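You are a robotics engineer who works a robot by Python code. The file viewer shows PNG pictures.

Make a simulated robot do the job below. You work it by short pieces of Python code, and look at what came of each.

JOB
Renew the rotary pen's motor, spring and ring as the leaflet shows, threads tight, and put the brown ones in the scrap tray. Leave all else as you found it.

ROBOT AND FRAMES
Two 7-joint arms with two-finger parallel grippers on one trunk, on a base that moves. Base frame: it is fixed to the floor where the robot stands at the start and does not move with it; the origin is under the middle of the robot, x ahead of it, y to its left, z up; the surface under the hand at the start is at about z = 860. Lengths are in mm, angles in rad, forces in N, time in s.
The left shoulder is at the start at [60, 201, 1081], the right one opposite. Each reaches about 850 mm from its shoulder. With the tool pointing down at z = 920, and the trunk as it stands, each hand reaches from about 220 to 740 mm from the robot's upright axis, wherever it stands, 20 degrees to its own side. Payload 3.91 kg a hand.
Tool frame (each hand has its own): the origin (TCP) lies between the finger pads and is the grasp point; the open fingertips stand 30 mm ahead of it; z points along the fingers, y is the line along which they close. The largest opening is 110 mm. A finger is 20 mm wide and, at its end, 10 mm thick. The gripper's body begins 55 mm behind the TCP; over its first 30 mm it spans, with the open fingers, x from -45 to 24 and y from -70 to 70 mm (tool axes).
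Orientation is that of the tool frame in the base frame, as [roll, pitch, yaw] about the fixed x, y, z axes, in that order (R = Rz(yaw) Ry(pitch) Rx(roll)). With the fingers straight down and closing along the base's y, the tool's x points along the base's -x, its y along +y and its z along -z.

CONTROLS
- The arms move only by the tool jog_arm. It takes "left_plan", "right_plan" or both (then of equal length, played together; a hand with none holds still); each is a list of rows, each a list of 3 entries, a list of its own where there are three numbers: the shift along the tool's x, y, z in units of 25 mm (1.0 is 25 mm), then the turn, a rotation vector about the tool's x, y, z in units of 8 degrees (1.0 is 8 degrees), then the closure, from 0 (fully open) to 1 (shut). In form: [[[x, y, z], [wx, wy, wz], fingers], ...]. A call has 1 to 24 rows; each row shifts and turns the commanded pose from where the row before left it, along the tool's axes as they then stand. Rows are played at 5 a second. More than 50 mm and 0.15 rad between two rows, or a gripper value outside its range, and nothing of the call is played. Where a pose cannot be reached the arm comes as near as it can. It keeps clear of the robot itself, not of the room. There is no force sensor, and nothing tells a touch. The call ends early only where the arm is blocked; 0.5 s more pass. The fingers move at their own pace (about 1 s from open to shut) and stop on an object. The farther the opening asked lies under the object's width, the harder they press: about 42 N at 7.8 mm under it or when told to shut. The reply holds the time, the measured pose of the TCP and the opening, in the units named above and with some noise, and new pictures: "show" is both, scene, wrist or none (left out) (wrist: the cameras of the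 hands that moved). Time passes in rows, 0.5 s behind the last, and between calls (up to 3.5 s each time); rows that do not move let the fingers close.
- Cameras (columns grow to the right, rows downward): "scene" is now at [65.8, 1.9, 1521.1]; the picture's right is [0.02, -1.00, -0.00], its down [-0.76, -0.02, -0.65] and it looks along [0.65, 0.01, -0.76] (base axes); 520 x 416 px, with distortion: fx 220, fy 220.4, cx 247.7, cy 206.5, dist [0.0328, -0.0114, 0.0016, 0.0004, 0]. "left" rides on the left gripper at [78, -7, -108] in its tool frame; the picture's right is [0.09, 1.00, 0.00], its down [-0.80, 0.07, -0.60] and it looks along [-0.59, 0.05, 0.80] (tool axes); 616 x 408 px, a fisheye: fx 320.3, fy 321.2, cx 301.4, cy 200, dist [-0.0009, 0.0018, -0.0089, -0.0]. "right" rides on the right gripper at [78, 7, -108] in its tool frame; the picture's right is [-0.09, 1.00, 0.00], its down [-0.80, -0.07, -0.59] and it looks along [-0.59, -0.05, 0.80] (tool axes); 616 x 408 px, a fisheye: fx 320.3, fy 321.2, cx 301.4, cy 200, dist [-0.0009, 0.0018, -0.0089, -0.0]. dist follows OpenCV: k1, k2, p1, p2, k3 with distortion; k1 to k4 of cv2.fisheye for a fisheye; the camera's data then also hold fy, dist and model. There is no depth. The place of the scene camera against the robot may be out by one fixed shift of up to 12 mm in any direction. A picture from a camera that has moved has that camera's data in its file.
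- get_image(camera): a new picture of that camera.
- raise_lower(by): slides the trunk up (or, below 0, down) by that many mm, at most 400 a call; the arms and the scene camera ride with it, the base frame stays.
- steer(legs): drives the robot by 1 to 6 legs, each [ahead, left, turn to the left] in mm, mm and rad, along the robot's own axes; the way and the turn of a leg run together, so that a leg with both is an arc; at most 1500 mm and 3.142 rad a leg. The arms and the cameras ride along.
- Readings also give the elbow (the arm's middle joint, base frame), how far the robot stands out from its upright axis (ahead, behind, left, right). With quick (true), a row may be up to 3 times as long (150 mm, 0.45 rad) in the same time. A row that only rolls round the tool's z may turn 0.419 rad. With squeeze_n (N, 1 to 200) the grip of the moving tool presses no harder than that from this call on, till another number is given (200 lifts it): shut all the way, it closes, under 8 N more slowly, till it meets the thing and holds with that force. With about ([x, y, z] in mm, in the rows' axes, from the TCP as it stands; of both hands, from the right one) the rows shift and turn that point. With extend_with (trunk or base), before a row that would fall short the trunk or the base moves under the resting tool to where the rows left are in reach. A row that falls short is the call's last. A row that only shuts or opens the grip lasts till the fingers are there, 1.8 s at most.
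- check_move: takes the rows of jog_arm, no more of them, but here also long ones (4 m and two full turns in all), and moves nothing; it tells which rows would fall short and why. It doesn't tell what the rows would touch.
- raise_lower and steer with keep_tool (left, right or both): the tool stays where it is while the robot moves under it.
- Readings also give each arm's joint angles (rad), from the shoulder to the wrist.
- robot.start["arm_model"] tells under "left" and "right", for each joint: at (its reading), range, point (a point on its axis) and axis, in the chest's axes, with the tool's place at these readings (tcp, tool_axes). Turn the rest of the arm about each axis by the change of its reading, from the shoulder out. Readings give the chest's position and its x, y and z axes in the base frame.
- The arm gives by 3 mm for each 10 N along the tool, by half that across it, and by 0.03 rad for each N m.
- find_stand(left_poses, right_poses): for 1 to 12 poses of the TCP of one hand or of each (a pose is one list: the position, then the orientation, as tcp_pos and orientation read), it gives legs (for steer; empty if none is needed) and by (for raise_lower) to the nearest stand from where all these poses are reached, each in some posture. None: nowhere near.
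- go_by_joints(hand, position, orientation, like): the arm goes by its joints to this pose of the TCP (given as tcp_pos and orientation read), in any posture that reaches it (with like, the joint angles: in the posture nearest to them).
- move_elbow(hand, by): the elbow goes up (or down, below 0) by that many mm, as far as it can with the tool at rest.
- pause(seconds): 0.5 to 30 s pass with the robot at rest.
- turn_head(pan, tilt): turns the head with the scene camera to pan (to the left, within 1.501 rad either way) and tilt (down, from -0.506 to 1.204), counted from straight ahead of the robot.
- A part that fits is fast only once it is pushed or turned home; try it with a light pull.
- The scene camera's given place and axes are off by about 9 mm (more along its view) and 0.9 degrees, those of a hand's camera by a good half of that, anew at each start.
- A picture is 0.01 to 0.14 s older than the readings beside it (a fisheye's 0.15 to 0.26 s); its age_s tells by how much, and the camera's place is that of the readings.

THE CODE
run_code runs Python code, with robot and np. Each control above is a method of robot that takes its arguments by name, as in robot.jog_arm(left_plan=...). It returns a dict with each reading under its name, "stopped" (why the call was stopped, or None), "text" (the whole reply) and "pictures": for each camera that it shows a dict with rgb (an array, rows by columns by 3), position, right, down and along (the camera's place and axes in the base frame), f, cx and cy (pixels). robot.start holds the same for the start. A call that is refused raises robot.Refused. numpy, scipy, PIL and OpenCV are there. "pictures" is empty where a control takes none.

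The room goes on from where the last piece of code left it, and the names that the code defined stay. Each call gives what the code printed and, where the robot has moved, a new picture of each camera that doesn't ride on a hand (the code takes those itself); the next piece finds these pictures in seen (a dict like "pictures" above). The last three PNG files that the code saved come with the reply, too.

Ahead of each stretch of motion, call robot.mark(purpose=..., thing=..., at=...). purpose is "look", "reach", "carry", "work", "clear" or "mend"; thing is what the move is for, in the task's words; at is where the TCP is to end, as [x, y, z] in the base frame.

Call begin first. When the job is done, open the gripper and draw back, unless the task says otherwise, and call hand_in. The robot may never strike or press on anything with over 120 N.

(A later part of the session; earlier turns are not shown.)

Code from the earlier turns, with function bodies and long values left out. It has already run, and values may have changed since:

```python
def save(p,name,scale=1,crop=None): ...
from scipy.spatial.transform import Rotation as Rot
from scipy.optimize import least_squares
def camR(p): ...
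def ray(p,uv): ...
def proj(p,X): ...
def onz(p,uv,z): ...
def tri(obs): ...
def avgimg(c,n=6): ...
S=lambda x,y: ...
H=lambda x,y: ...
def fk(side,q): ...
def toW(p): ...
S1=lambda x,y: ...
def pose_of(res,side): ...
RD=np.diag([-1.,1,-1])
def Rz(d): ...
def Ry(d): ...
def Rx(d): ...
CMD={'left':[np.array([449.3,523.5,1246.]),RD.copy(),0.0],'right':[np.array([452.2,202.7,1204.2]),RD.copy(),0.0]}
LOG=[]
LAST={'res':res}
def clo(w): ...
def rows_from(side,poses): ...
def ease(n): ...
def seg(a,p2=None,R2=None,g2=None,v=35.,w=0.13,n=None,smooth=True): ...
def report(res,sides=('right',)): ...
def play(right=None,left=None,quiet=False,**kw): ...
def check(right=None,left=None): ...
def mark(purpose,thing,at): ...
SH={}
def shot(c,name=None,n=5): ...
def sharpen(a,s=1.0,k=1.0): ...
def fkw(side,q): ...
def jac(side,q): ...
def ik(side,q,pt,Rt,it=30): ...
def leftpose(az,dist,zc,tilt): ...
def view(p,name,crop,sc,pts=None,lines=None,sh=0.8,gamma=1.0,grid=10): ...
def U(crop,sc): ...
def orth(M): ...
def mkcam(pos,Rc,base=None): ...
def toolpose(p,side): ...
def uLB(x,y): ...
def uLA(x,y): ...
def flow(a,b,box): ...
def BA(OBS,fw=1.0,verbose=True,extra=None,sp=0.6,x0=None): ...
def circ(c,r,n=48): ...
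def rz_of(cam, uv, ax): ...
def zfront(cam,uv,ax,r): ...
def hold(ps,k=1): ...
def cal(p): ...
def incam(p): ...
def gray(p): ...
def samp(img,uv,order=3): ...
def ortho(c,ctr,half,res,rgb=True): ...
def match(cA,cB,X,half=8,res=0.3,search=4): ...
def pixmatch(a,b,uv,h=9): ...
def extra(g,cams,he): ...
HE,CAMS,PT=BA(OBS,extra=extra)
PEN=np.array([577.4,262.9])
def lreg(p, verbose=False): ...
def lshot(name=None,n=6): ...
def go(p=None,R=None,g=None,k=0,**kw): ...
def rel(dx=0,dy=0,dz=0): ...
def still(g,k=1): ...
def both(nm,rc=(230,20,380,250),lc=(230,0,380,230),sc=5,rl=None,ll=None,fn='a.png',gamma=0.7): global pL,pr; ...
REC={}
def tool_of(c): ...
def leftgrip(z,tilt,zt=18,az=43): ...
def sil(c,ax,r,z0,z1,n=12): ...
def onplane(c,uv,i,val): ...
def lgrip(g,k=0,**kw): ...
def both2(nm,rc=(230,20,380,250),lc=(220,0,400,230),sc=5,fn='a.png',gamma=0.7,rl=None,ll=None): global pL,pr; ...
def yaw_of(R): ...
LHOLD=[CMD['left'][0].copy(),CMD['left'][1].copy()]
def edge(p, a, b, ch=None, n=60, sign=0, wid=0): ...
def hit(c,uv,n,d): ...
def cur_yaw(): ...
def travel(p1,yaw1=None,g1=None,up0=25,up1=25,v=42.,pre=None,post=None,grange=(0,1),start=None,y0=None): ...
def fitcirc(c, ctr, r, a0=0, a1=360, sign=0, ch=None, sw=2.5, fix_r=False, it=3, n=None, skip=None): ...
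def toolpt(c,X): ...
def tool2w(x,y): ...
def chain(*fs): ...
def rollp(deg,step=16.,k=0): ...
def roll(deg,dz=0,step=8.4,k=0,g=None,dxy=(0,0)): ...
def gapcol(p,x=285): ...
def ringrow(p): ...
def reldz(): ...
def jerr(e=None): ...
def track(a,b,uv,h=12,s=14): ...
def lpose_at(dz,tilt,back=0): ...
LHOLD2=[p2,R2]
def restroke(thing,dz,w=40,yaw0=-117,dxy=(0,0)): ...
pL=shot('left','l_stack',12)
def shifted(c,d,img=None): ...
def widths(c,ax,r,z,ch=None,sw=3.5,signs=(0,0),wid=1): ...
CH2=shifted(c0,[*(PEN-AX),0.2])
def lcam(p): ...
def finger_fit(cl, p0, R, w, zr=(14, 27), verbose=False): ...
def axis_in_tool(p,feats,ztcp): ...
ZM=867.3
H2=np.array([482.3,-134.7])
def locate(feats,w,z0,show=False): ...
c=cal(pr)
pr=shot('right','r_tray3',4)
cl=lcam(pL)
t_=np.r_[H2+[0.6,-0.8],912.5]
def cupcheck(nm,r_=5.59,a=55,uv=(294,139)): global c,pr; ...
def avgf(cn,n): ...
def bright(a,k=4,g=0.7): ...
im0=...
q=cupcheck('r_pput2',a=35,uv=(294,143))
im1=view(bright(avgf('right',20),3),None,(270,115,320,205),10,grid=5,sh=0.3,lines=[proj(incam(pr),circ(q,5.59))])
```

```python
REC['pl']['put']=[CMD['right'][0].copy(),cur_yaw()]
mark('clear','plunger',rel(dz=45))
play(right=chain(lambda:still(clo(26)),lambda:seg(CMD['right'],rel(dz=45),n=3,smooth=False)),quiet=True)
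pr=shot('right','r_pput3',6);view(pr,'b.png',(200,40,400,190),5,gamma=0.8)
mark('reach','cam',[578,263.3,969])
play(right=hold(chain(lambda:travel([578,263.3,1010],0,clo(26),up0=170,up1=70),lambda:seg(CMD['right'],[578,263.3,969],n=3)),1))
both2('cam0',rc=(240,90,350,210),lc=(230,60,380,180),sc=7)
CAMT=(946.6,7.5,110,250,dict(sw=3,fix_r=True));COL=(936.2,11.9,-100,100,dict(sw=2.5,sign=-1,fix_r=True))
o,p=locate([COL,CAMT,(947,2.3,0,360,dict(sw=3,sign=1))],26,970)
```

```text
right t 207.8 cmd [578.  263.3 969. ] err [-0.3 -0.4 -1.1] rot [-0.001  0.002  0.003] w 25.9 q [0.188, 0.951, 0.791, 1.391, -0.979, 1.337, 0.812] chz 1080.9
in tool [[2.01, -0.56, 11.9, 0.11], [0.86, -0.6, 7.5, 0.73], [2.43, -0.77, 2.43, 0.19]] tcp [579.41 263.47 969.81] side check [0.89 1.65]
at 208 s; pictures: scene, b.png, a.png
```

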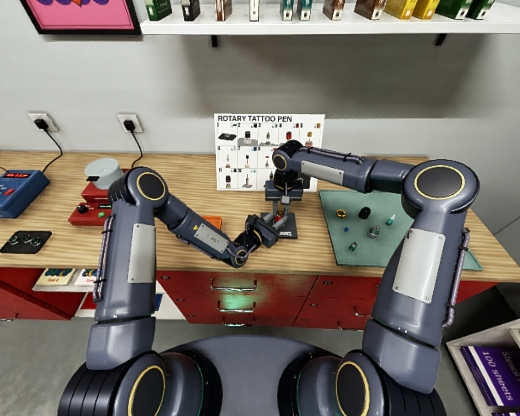

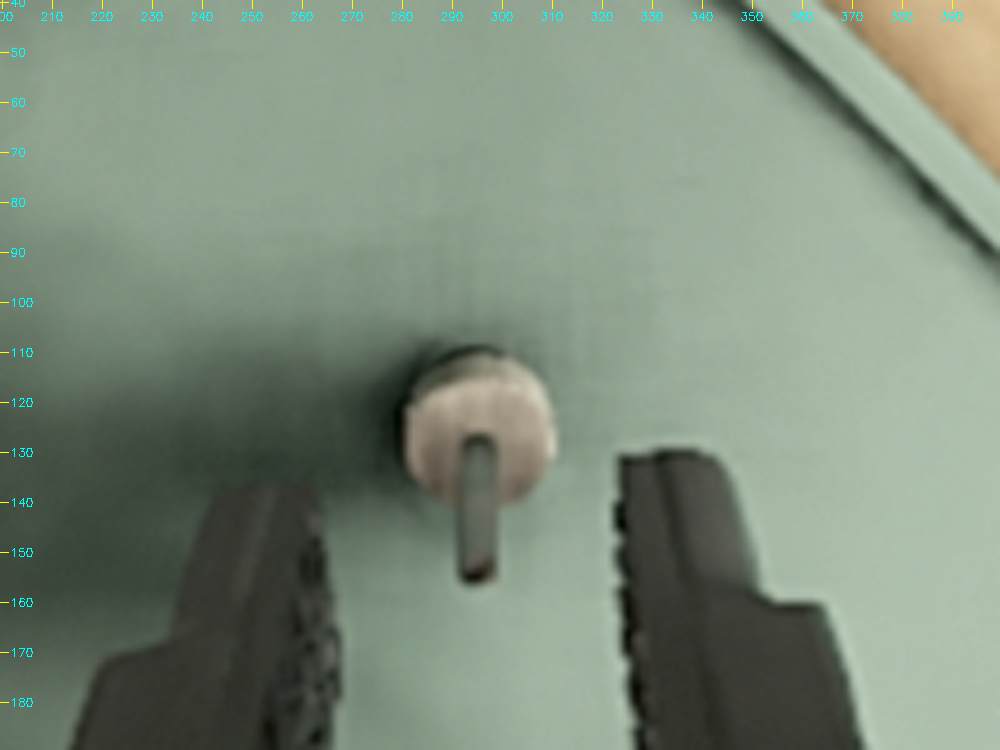

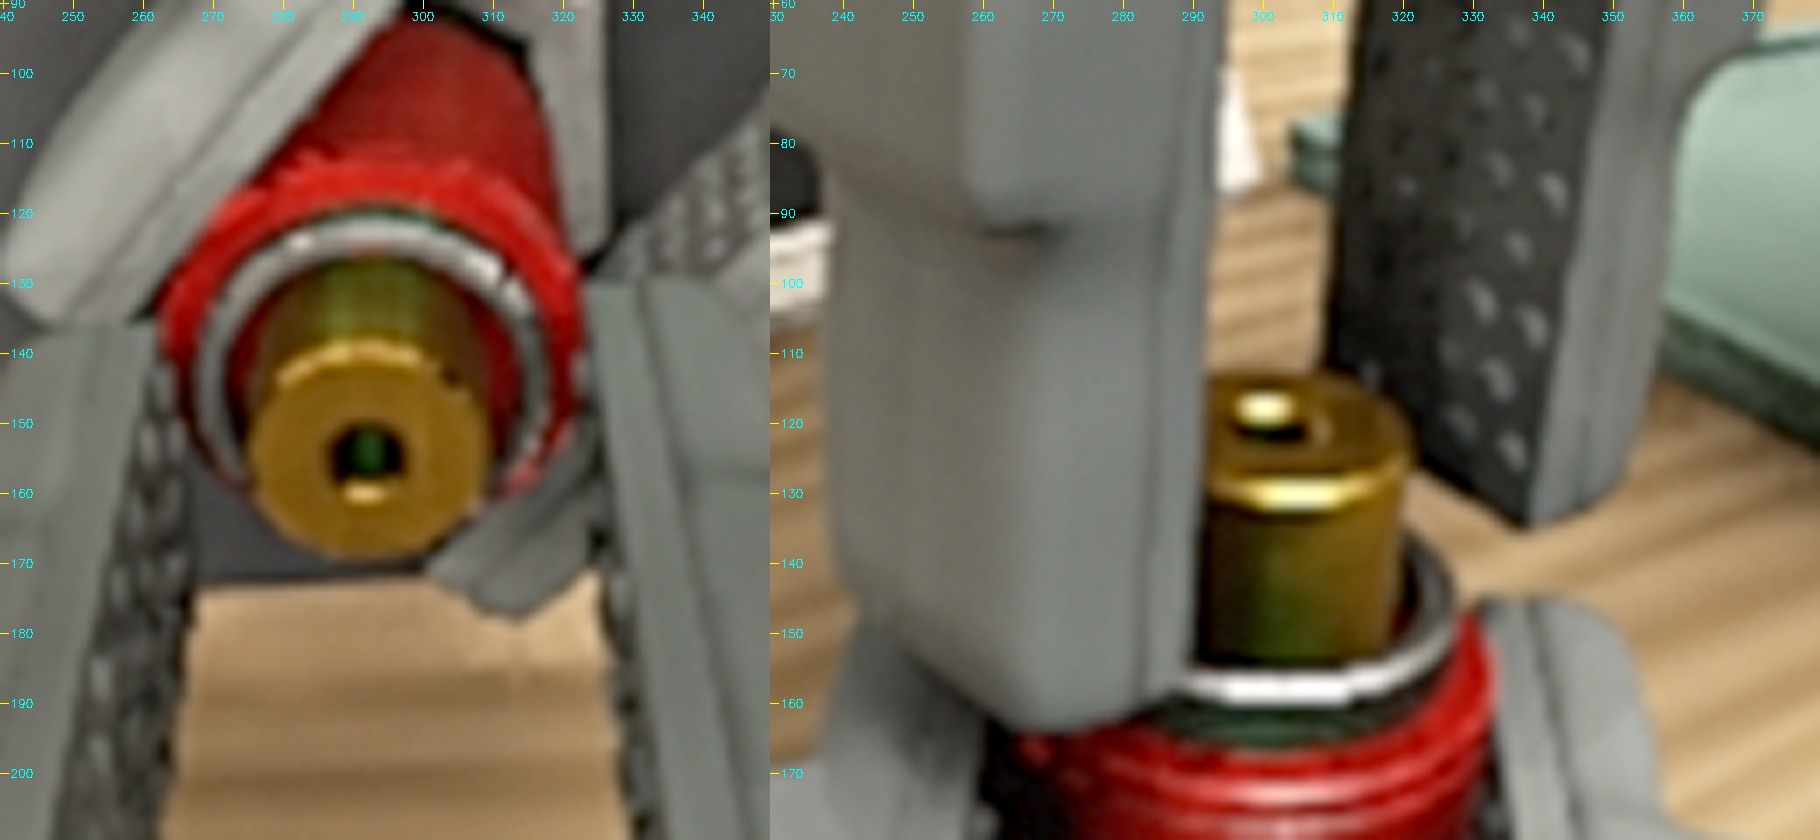

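```python
cl=lcam(pL);Rm=CMD['right'][1]
d,lat,Ls=finger_fit(cl,p,Rm,25.9,verbose=True)
a=view(cl,None,(260,70,360,180),8,gamma=0.7,lines=Ls+[(proj(cl,circ([*PEN,946.9],7.6)),(255,0,0)),(proj(cl,circ([*PEN,936.2],12.1)),(255,0,0))])
ci=incam(pr)
b=view(pr,None,(255,105,335,215),8,gamma=0.7,lines=[proj(ci,circ([2.2,-0.7,p[2]-946.9],7.6)),proj(ci,circ([2.2,-0.7,p[2]-946.9],2.3)),proj(ci,circ([2.2,-0.7,p[2]-936.2],12.1))])
save(np.hstack([a,b]),'a.png');print(cal(pr)['tool'][0],[flow(CH2,pL,bx) for bx in((260,176,335,235),)],flow(CH2,SH['l_pl2'],(265,140,335,235)))
```

```text
finger edges [[0.89, 1.05], [1.66, 0.03], [0.05, 0.76]] lat [-0.69  -0.724  0.   ]
[578.029 263.631 967.708] [array([-0.272,  0.12 ,  0.97 ])] [-0.     0.022  0.997]
at 208 s; pictures: a.png
```

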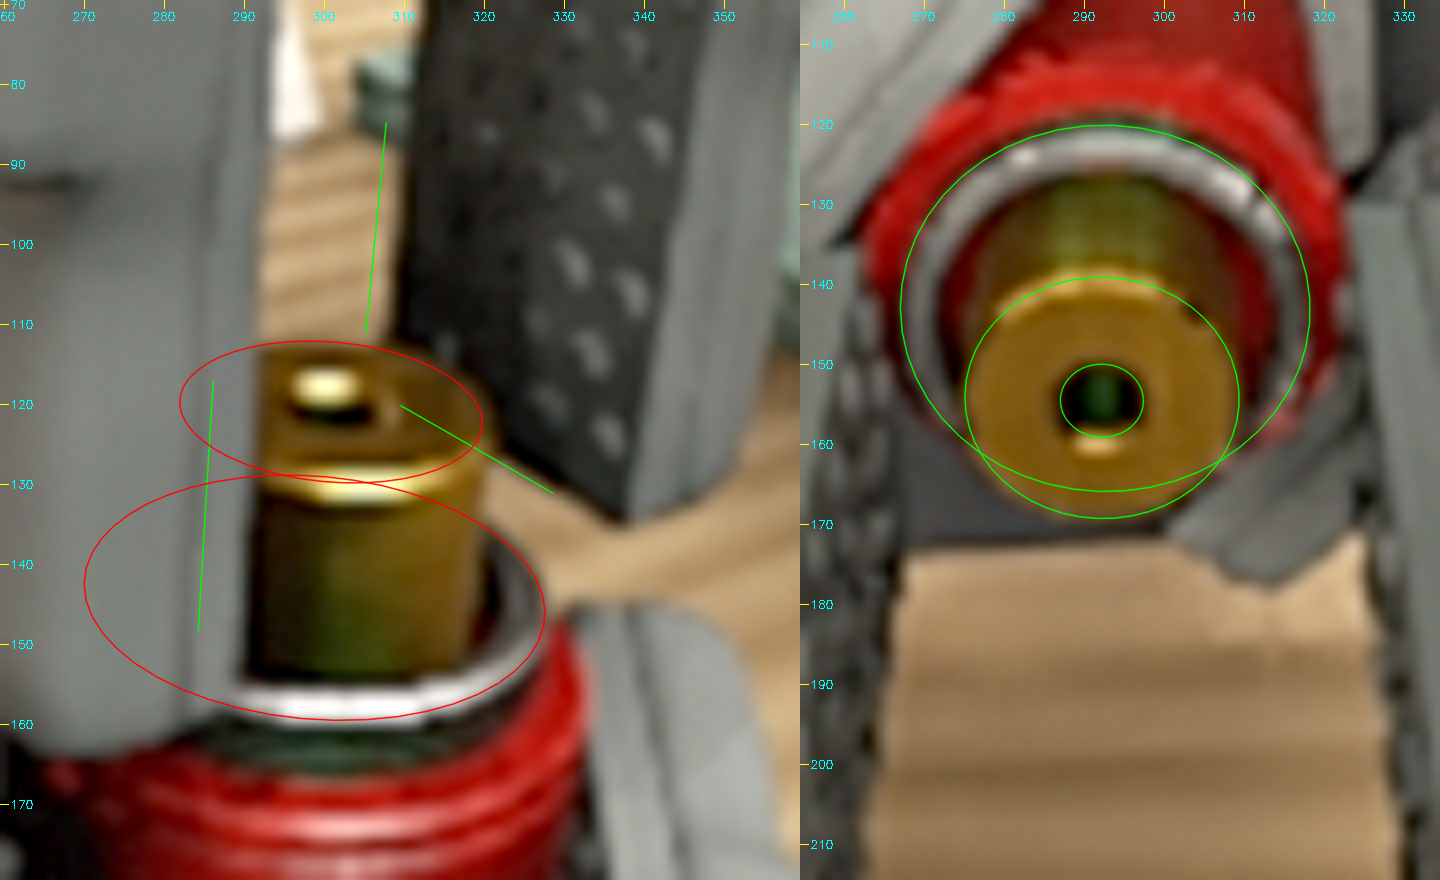

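```python
old=pr;oldL=pL
both2('cam0b',rc=(240,90,350,210),lc=(230,60,380,180),sc=7)
print(old['age_s'],pr['age_s'],oldL['age_s'],pL['age_s'],flow(old,pr,(270,115,315,170)),flow(oldL,pL,(300,80,370,140)))
print(old['position'],pr['position'])
cl=lcam(pL)
for uv,X in(((338.3,135.5),(9.3,-13.9,30.2)),((309,116),(-9.3,-13.9,30.2)),((289.5,157.5),(9.3,13.9,30.2))):
    # hand position from one pad corner, with y taken from the right camera
    q=onplane(cl,uv,1,263.5+X[1]);print(q-RD@np.array(X))
print([ (e['res']['time'],jerr(e).tolist(),e['res']['chest position']) for e in LOG[-4:]])
```

```text
0.249 0.249 0.187 0.187 [-0.019 -0.002  0.999] [ 0.001 -0.009  1.   ]
[ 500.267  270.93  1075.5  ] [ 500.267  270.93  1075.5  ]
[577.112 263.5   970.434]
[576.71  263.5   971.711]
[576.218 263.5   970.726]
[(201.3, [-3.4, -1.0, 2.0], [152.3, 327.5, 1081.9]), (202.4, [-3.8, -0.5, 3.8], [152.1, 327.8, 1082.0]), (204.0, [-2.9, -0.7, 4.9], [152.7, 327.1, 1079.3]), (207.8, [-3.9, -0.1, 3.2], [152.9, 328.1, 1080.9])]
at 208 s; pictures: a.png
```

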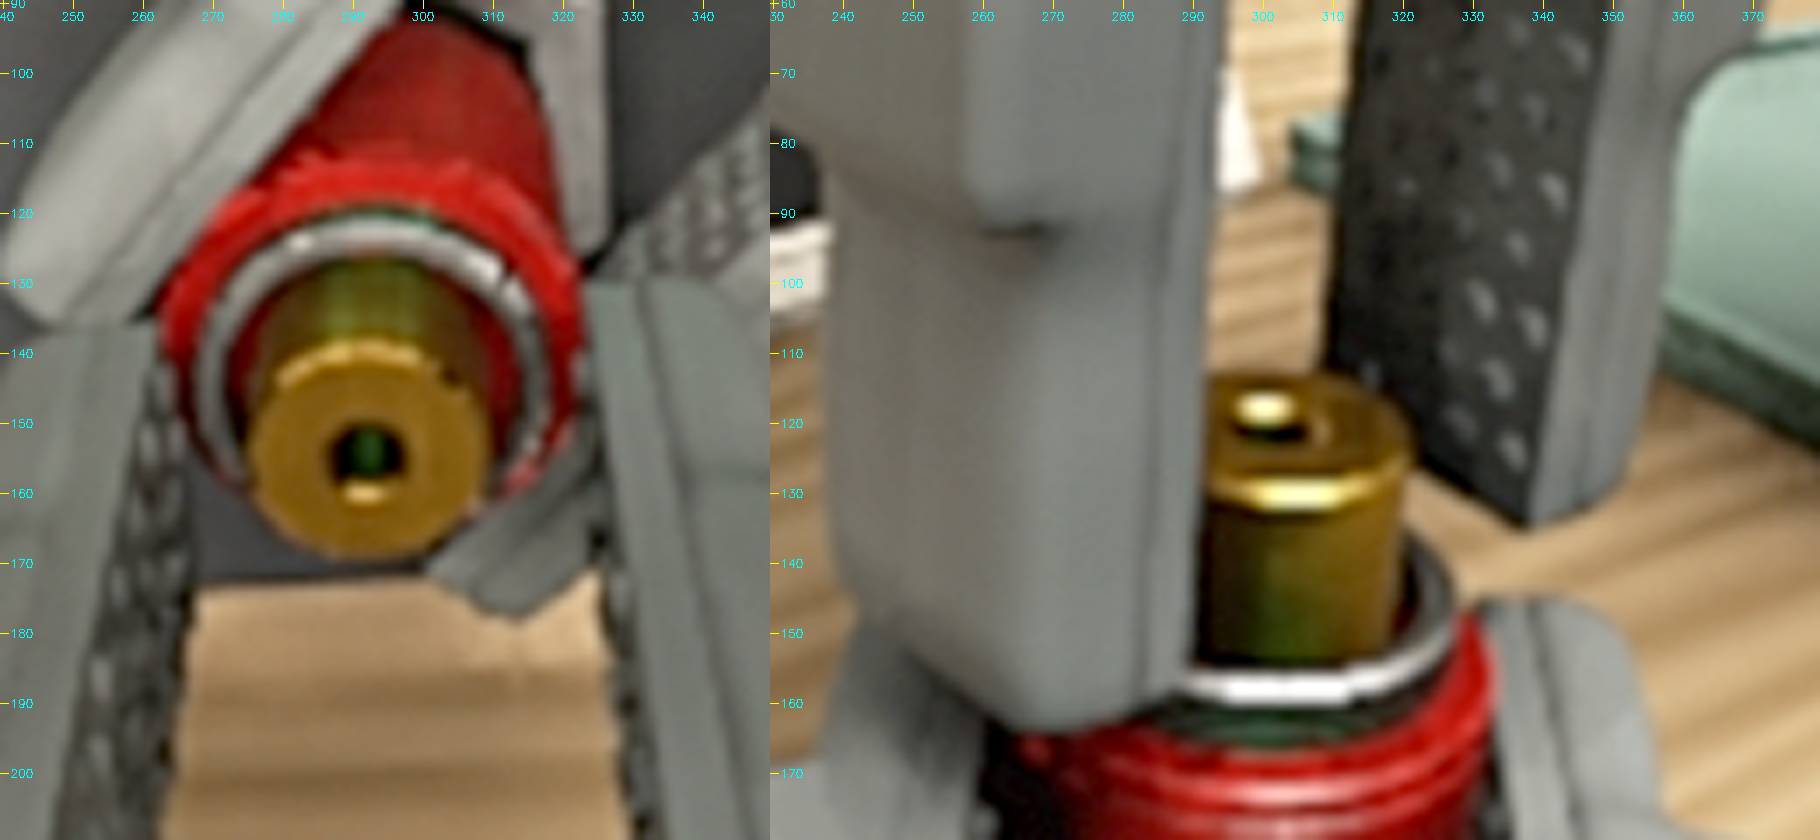

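```python
def settle(t=0.5,quiet=False):
    res=robot.pause(seconds=t);LAST['res']=res
    LOG.append({'res':{a:b for a,b in res.items() if a!='pictures'},'cmd':{sd:[np.array(CMD[sd][0]),np.array(CMD[sd][1]),CMD[sd][2]] for sd in CMD}})
    if not quiet: report(res)
def hold(ps,k=1): return list(ps)
settle()
both2('cam0c',rc=(240,90,350,210),lc=(230,60,380,180),sc=7)
o,p=locate([(947,2.3,0,360,dict(sw=4,sign=1)),COL,CAMT],26,969)
```

```text
right t 208.3 cmd [578.  263.3 969. ] err [-0.4 -0.5 -0.8] rot [-0.001 -0.     0.005] w 25.9 q [0.188, 0.951, 0.791, 1.391, -0.979, 1.337, 0.81] chz 1080.9
in tool [[0.75, -0.79, 2.45, 0.27], [0.67, -0.79, 11.9, 0.26], [-1.04, -1.23, 7.5, 0.34]] tcp [578.15 263.7  968.16] side check [0.09 1.01]
at 208 s; pictures: scene, a.png
```

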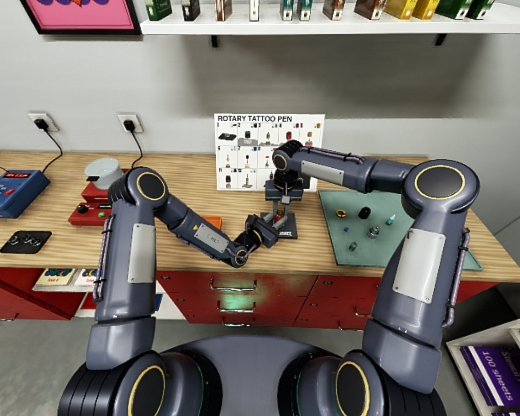

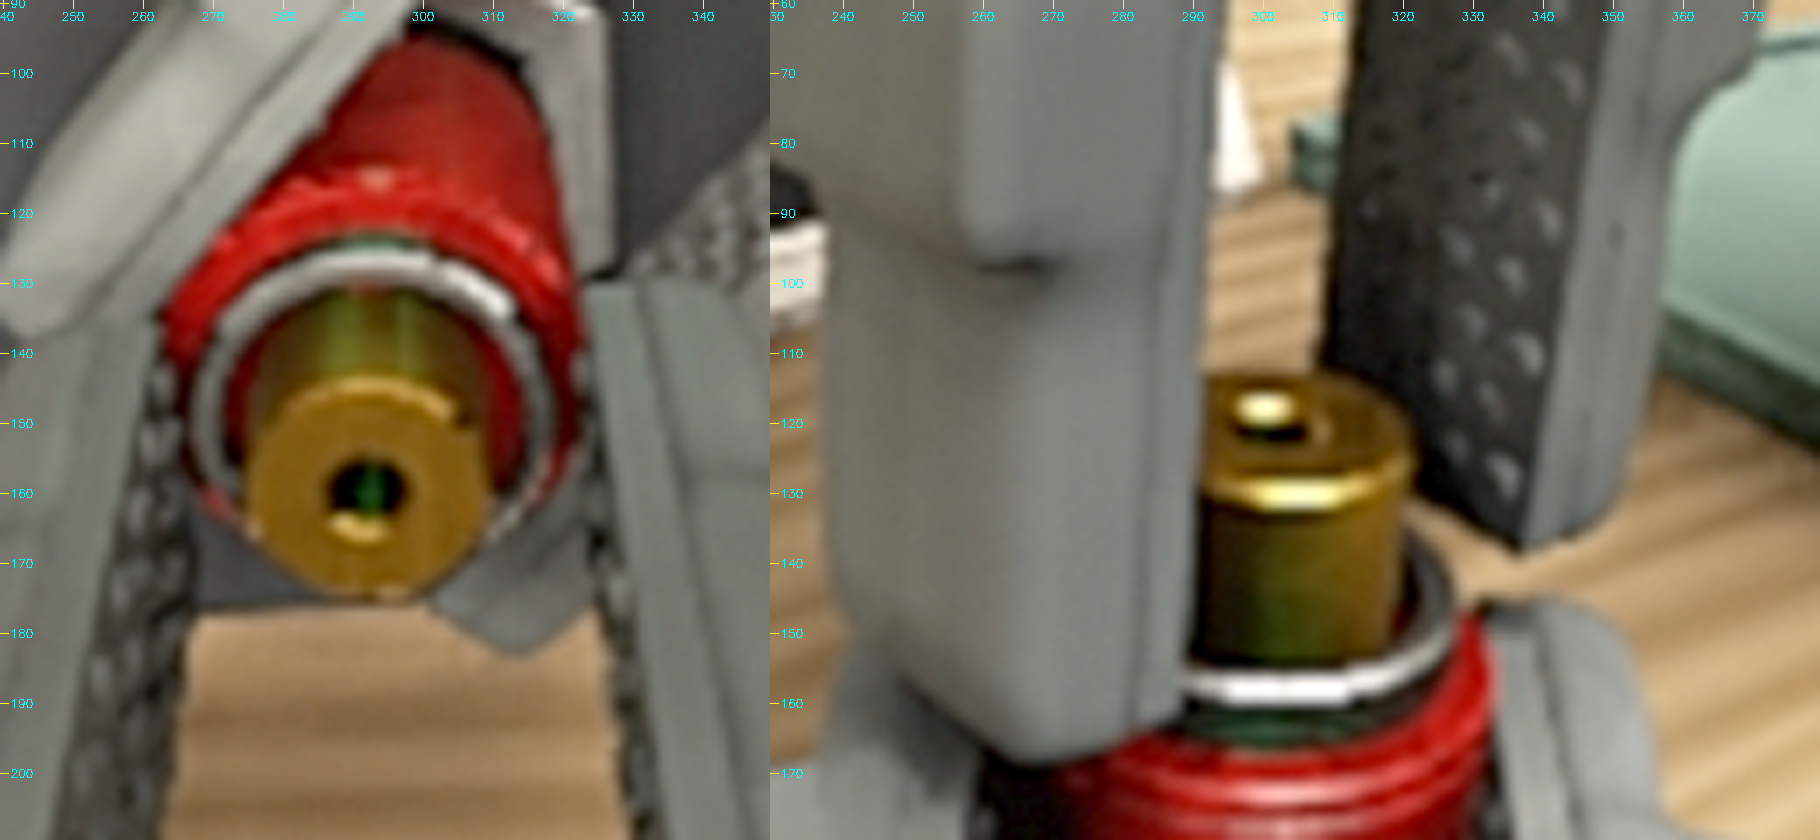

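```python
t_=CMD['right'][0]+tool2w(0.3,-0.8)
play(right=chain(lambda:seg(CMD['right'],t_,n=1),lambda:still(clo(26)),lambda:still(1.0)),squeeze_n=25)
both2('cam1',rc=(240,90,350,210),lc=(230,60,380,180),sc=7,fn='b.png')
o,p=locate([(947,2.3,0,360,dict(sw=4,sign=1))],LAST['res']['right_grip_width'],968.2)
REC['cam']={'cmd':CMD['right'][0].copy(),'yaw':cur_yaw(),'tcp':p}
mark('work','cam (pull off the shaft)',rel(dz=5))
go(rel(dz=5),n=3)
both2('cam2',rc=(240,90,350,210),lc=(230,60,380,180),sc=7);report(LAST['res'],['left'])
```

```text
right t 210.4 cmd [577.7 262.5 969. ] err [-0.7  0.1 -0.5] rot [0.002 0.004 0.005] w 14.9 q [0.194, 0.948, 0.791, 1.393, -0.976, 1.337, 0.806] chz 1080.9
in tool [[0.76, -0.04, 2.5, 0.16]] tcp [578.16 262.94 969.13] side check [1.98 0.77]
right t 211.2 cmd [577.7 262.5 974. ] err [-0.4 -0.8 -0.3] rot [0.002 0.004 0.005] w 14.9 q [0.19, 0.941, 0.792, 1.388, -0.969, 1.347, 0.801] chz 1080.9
left t 211.2 cmd [566.4 272.8 921.3] err [-1.1  1.9  0.3] rot [-0.001  0.005  0.002] w 28.4 q [-0.016, 1.211, 0.3, 1.906, 2.663, 1.072, -0.513] chz 1080.9
at 211 s; pictures: scene, b.png, a.png
```

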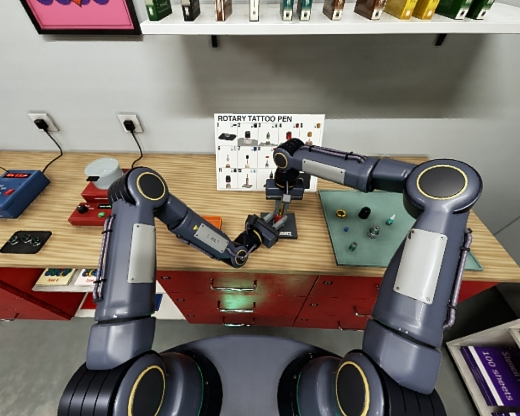

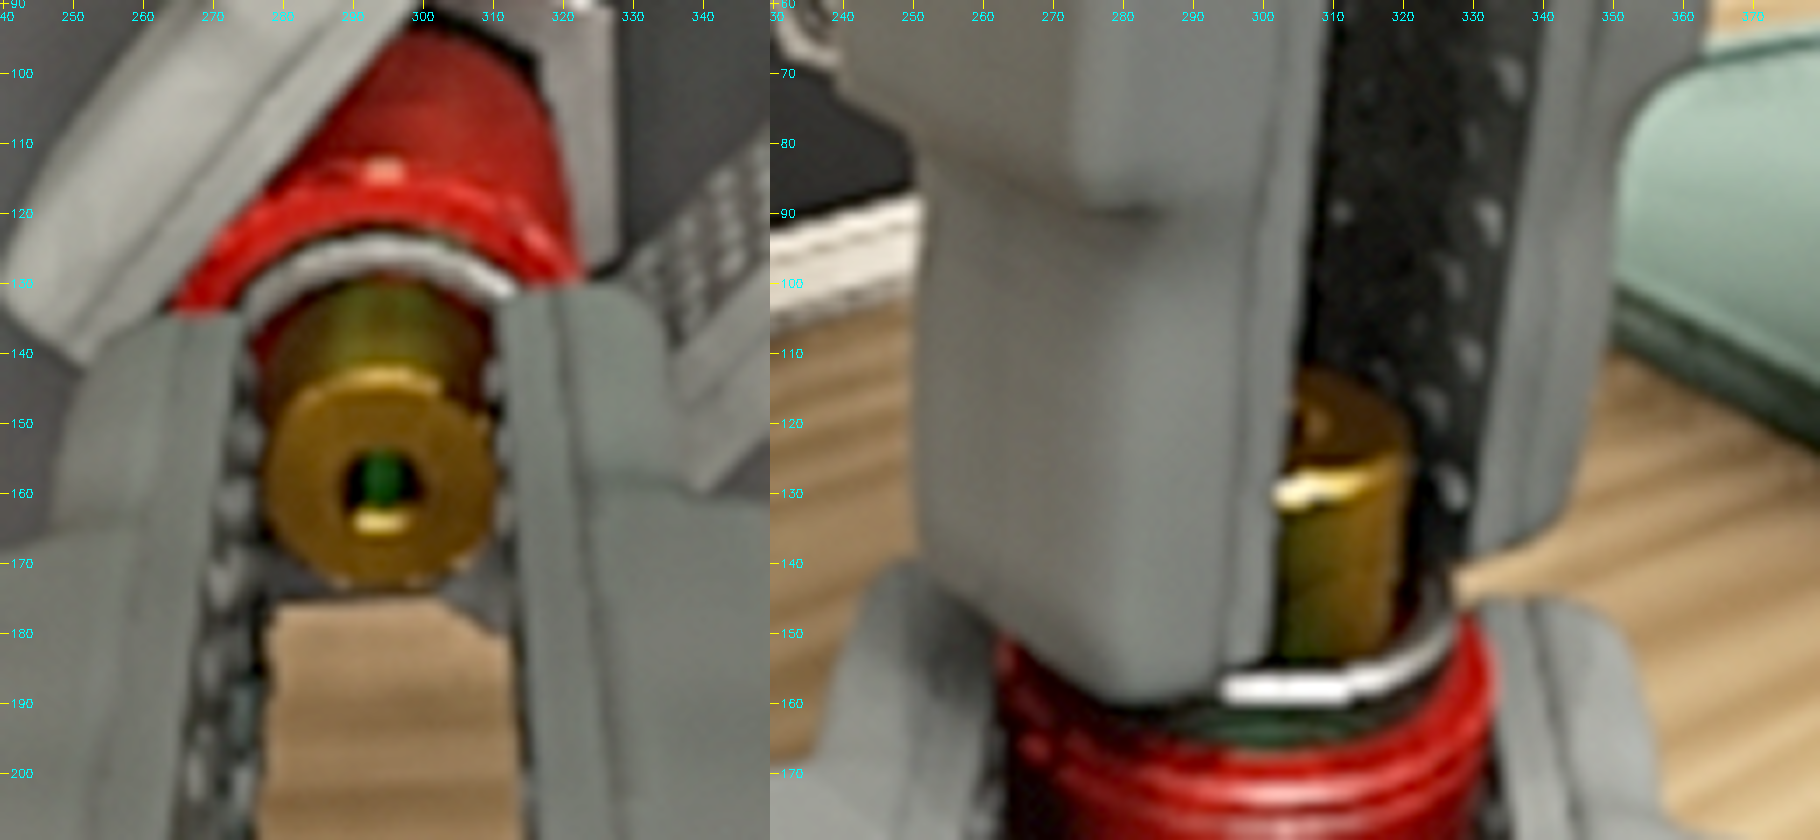

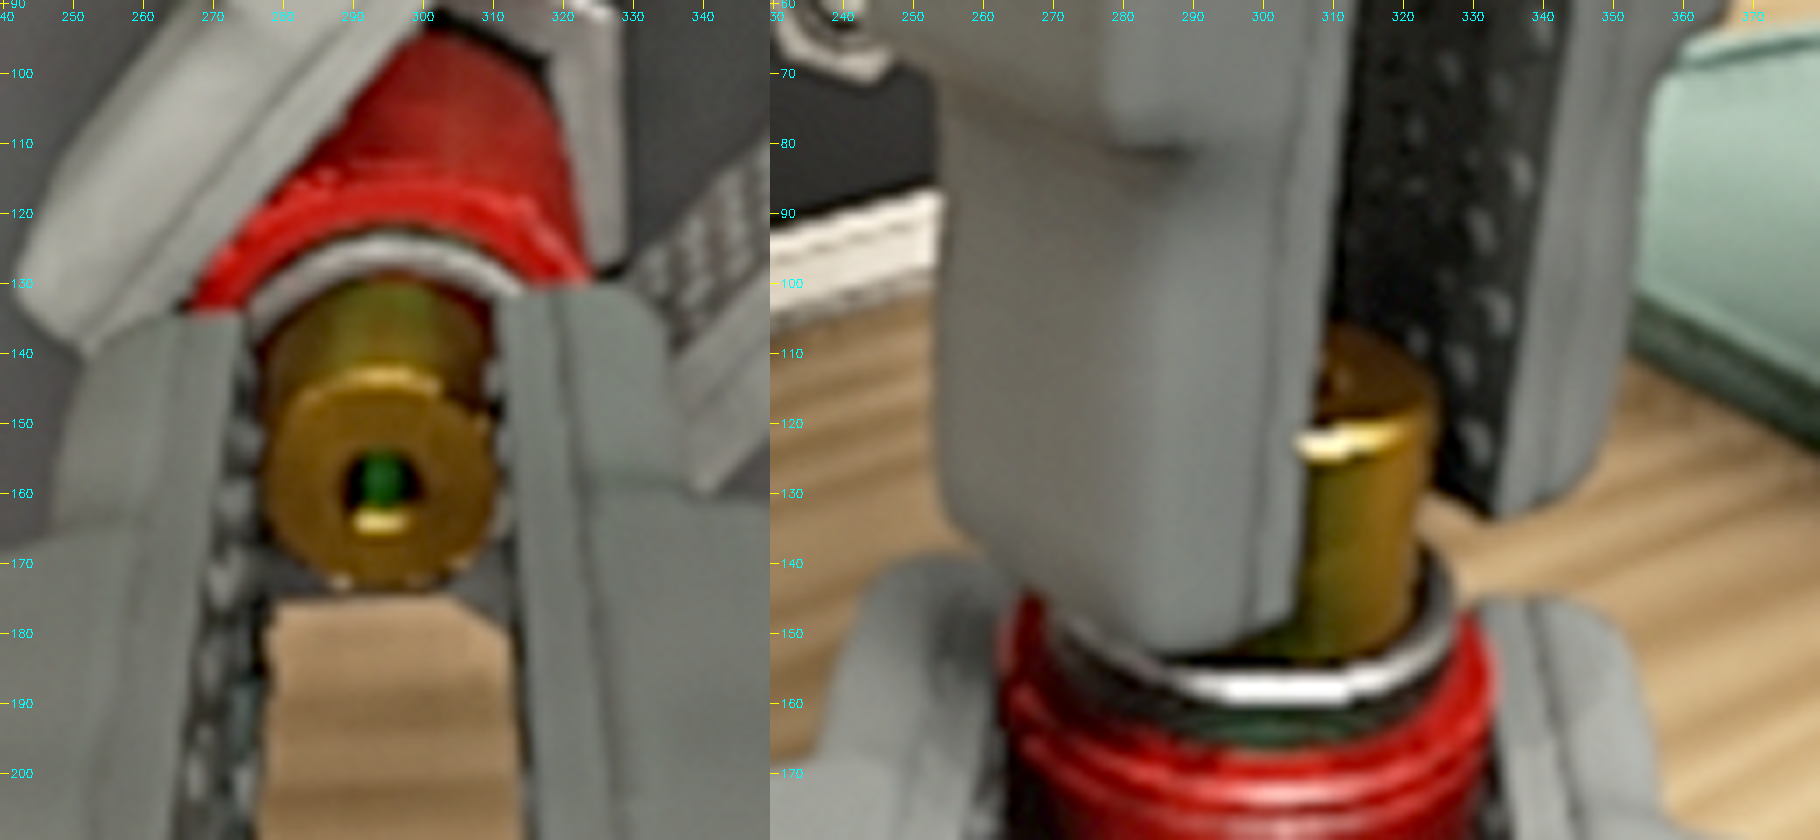

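```python
mark('carry','cam',rel(0.5,0.4,22))
go(rel(0.5,0.4,22),n=5);settle()
both2('cam3',rc=(240,80,350,200),lc=(230,50,380,180),sc=7)
```

```text
right t 212.5 cmd [578.2 262.9 996. ] err [-1.6 -1.5  0.1] rot [0.002 0.004 0.005] w 14.9 q [0.175, 0.909, 0.805, 1.363, -0.939, 1.389, 0.785] chz 1080.9
right t 213.0 cmd [578.2 262.9 996. ] err [-1.6 -1.5 -0.2] rot [0.002 0.004 0.005] w 14.9 q [0.175, 0.911, 0.803, 1.363, -0.939, 1.389, 0.785] chz 1080.9
at 213 s; pictures: scene, a.png
```

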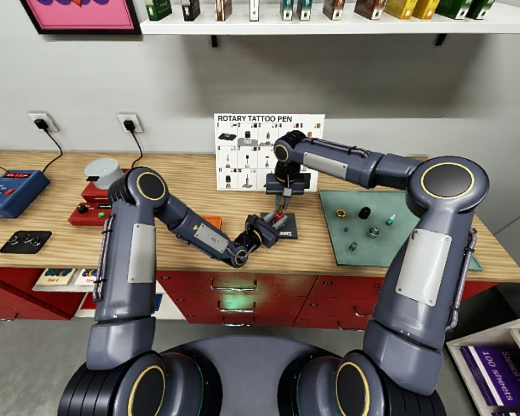

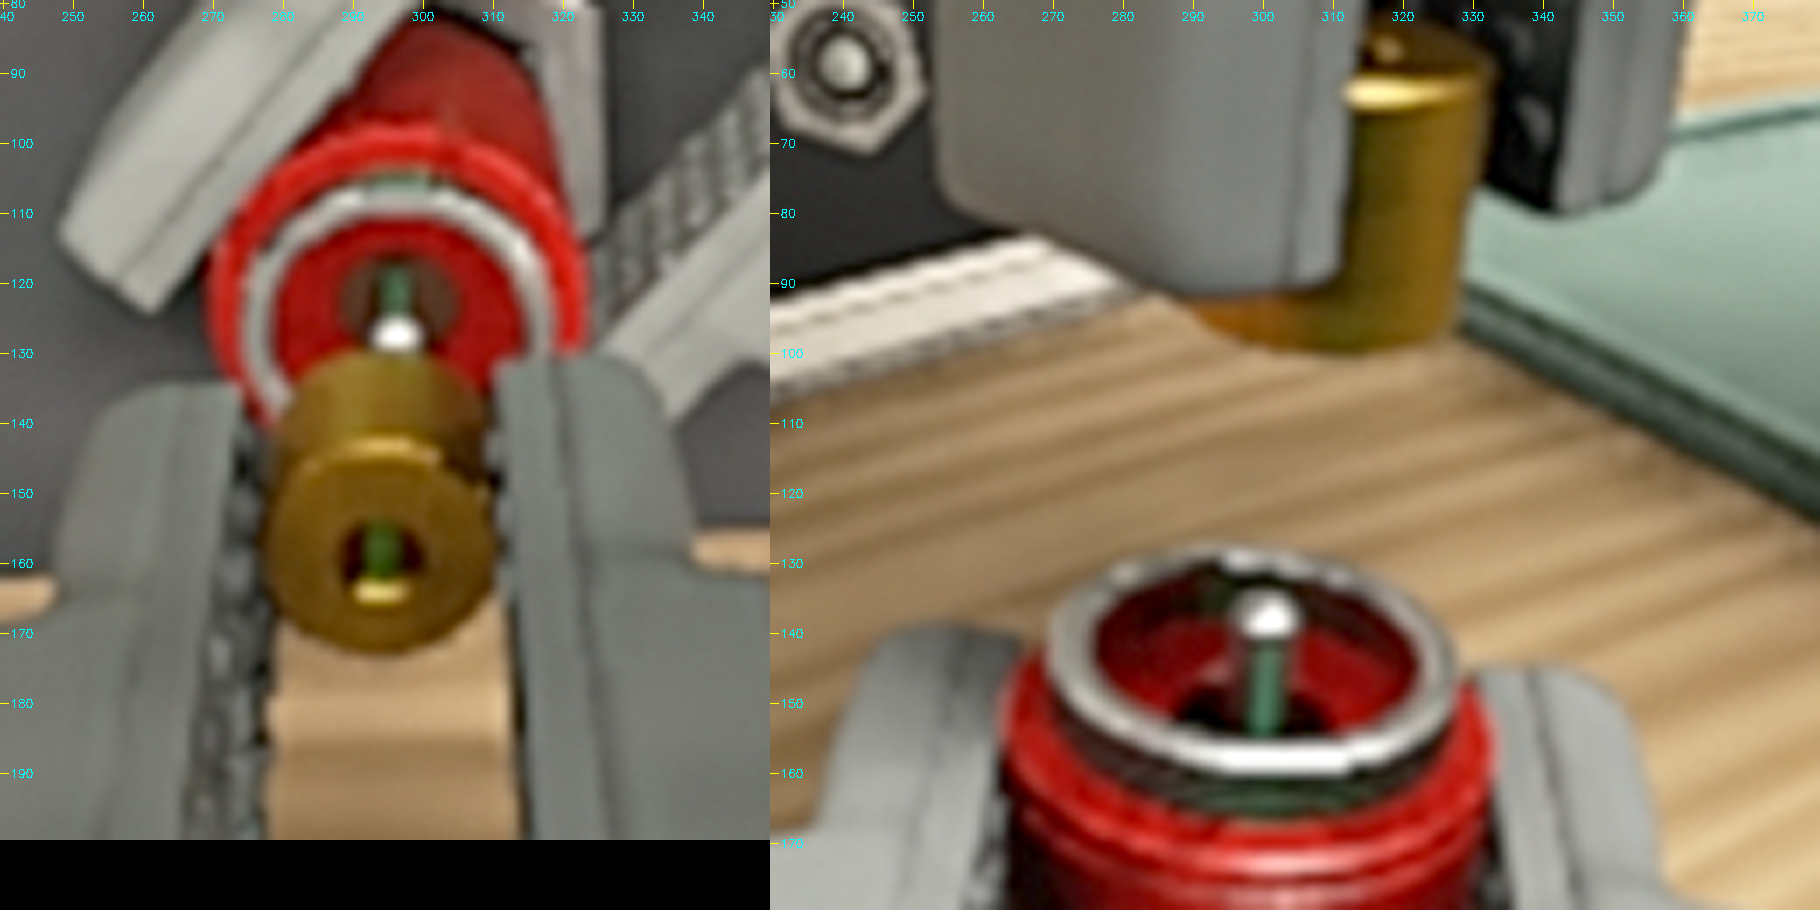

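```python
cl=lcam(pL);o,p=locate([(939.3,1.6,0,360,dict(sw=4,sign=-1,fix_r=True))],14.9,996)
print('cam bottom',zfront(cl,(311,100),p[:2],7.7),'shaft top',rz_of(cl,(300.3,136.5),PEN))
a=(CMD['left'][0],CMD['left'][1],1.0)
pv=LHOLD2[0]-55*LHOLD[1][:,2]+[0,0,4];LV2=[pv,LHOLD2[1]]
L=[(a[0],a[1],clo(60))]*4+seg((a[0],a[1],clo(60)),pv,None,0.0,n=5)
mark('carry','cam to the mat',[478,-58,903])
play(right=chain(lambda:travel([478,-58,915],0,up0=70,up1=150),lambda:seg(CMD['right'],[478,-58,902.8],n=3)),left=L)
pr=shot('right','r_cput0',6);pL=shot('left','l_v2',10)
view(pr,'b.png',(100,20,500,220),3,gamma=0.8,grid=20)
view(pL,'a.png',(100,0,560,260),4,gamma=0.8,grid=20)
```

```text
in tool [[-0.73, 0.6, 1.6, 0.24]] tcp [576.68 262.3  999.11] side check [1.88 0.63]
cam bottom 959.7681471588616 shaft top (0.32640889979807497, 939.4428432244772)
right t 216.9 cmd [478.  -58.  902.8] err [-1.2 -1.7  1.4] rot [-0.001  0.004  0.005] w 14.9 q [1.026, 0.688, 0.806, 1.663, -0.965, 1.061, 0.162] chz 1081.1
left t 216.9 cmd [526.1 310.3 925.4] err [-0.9  1.8  0.3] rot [ 0.003  0.005 -0.001] w 109.6 q [0.052, 1.154, 0.267, 2.086, 2.608, 1.18, -0.538] chz 1081.1
at 217 s; pictures: scene, b.png, a.png
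```

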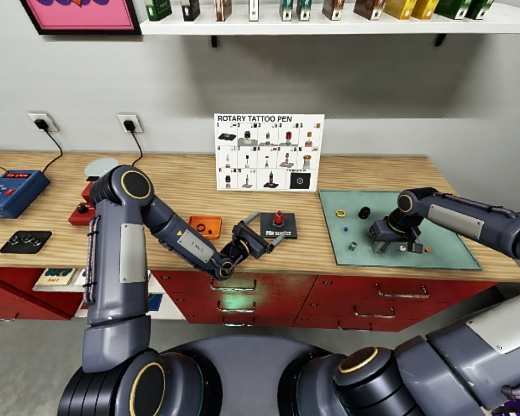

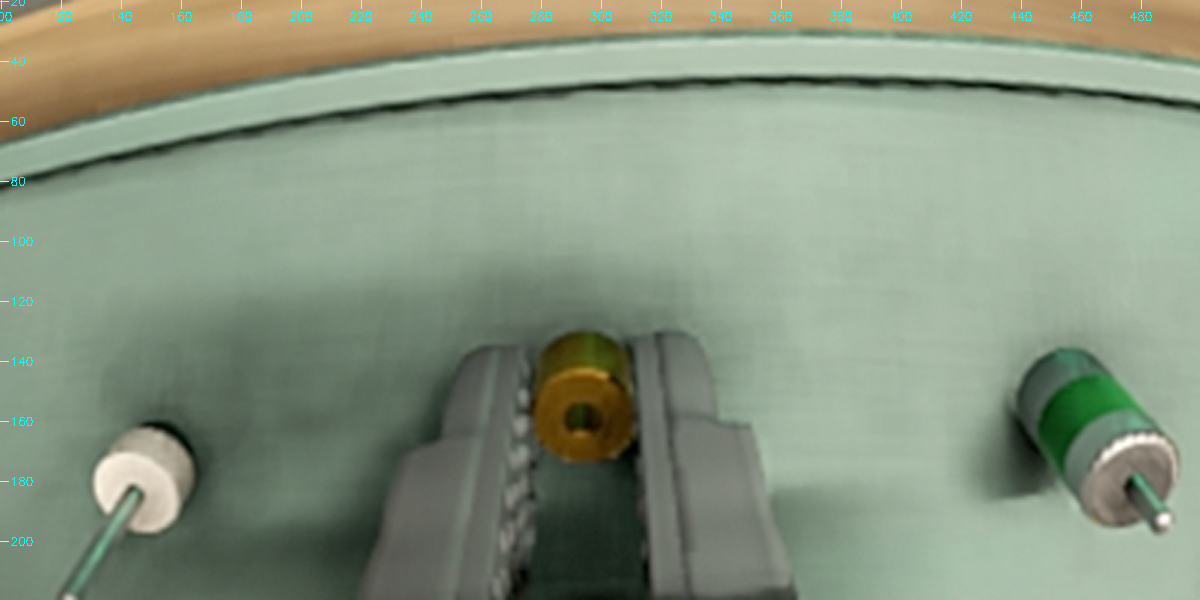

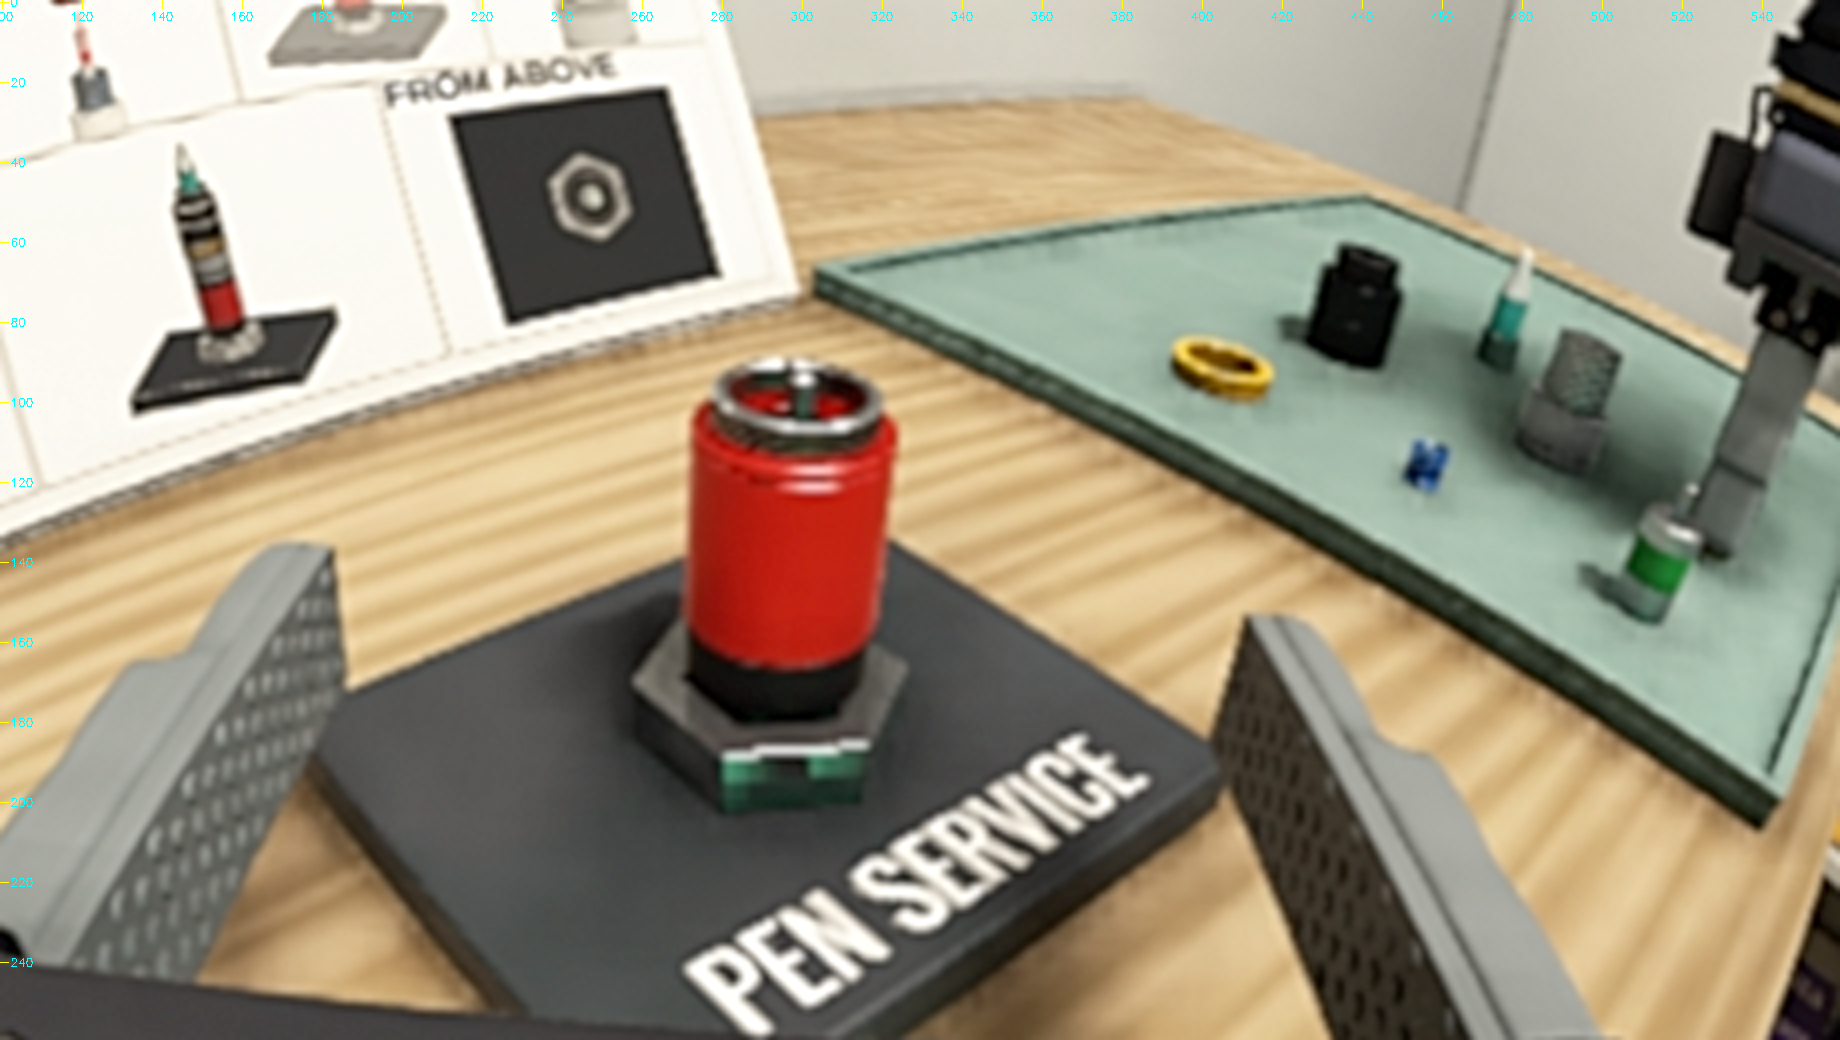

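```python
REC['cam']['put']=[CMD['right'][0]+[0,0,-0.4],cur_yaw()]
mark('clear','cam',rel(dz=35))
play(right=chain(lambda:seg(CMD['right'],rel(dz=-0.4),n=1),lambda:still(clo(26)),lambda:seg(CMD['right'],rel(dz=35),n=2,smooth=False)),quiet=True)
pr=shot('right','r_cput1',4);view(pr,'b.png',(100,20,500,220),3,gamma=0.8,grid=20)
mark('reach','motor housing',[578.2,263.5,936])
play(right=chain(lambda:travel([578.2,263.5,985],-100,clo(44),up0=130,up1=90),lambda:travel([578.2,263.5,936],-117,None,up0=-15,up1=15,v=25)));settle()
pr=shot('right','r_hous0',8);pL=shot('left','l_hous1',8)
# register the left camera in its new place on stand and leaflet
l2=SH['l_v2'];uv2=U((100,0),4)
M={'hexF':uv2(868,745),'hexFR':uv2(908,672),'hexFL':uv2(722,754),'hexBL':uv2(634,682),'kTL':uv2(450,117),'kTR':uv2(667,87),'kBL':uv2(508,325),'kC':uv2(591,196),'ring':uv2(1222,368),'spr':uv2(1427,465),'mtip':uv2(1691,488),'matBR':uv2(1368,195)}
c0=cal(l2)
for k in('t2','t3'):
    M[k]=match(CAMS['r_over'],c0,PT[k],half=10)[0]
Xs=np.array([PT[k] for k in M]);Us=np.array([M[k] for k in M])
mk=lambda x:mkcam(c0['position']+x[:3],Rot.from_rotvec(x[3:]/200).as_matrix()@camR(c0),l2)
sol=least_squares(lambda x:np.r_[((proj(mk(x),Xs)-Us)/0.4).ravel(),x[:3]/1.5,x[3:]/0.8],np.zeros(6),loss='soft_l1');print(sol.x,dict(zip(M,(proj(mk(sol.x),Xs)-Us).round(1).tolist())))
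CV2=mk(sol.x);MV2=M
for z_ in(903,912,925): print(z_,widths(CV2,PEN,14.8,z_,ch=(1,-1,0)))
print('red bot',fitcirc(CV2,[*PEN,898.2],14.9,-60,60,ch=(1,-1,0),sign=-1,sw=4,fix_r=True),'shaft',rz_of(CV2,(300.3,93),PEN))
both2('hous2',rc=(210,60,380,250),lc=(210,20,400,220))
```

```text
right t 222.4 cmd [578.2 263.5 936. ] err [ 0.5 -0.5  0.2] rot [-0.     0.002  0.006] w 43.9 q [0.044, 0.906, 0.469, 1.41, -0.785, 1.143, 2.752] chz 1079.9
right t 222.9 cmd [578.2 263.5 936. ] err [ 0.6 -0.6  0.4] rot [0.002 0.003 0.006] w 43.9 q [0.044, 0.906, 0.469, 1.41, -0.785, 1.143, 2.752] chz 1079.9
[-1.062 -1.033 -0.119 -0.655  0.093  0.545] {'hexF': [0.2, 0.1], 'hexFR': [0.6, -1.7], 'hexFL': [-0.7, 0.7], 'hexBL': [-1.0, 0.2], 'kTL': [-0.2, -0.0], 'kTR': [0.2, 0.2], 'kBL': [0.1, -0.1], 'kC': [0.3, 0.1], 'ring': [0.3, -0.4], 'spr': [-0.0, -0.3], 'mtip': [-0.7, 0.5], 'matBR': [-0.4, -0.0], 't2': [0.1, -0.2], 't3': [0.1, -0.0]}
903 (30.18, 0.45)
912 (29.75, 0.63)
925 (29.33, 0.46)
red bot (array([577.3  , 262.475, 898.2  ]), 14.9, 0.06) shaft (0.8968445541774202, 939.0748275592553)
at 223 s; pictures: scene, b.png, a.png
```

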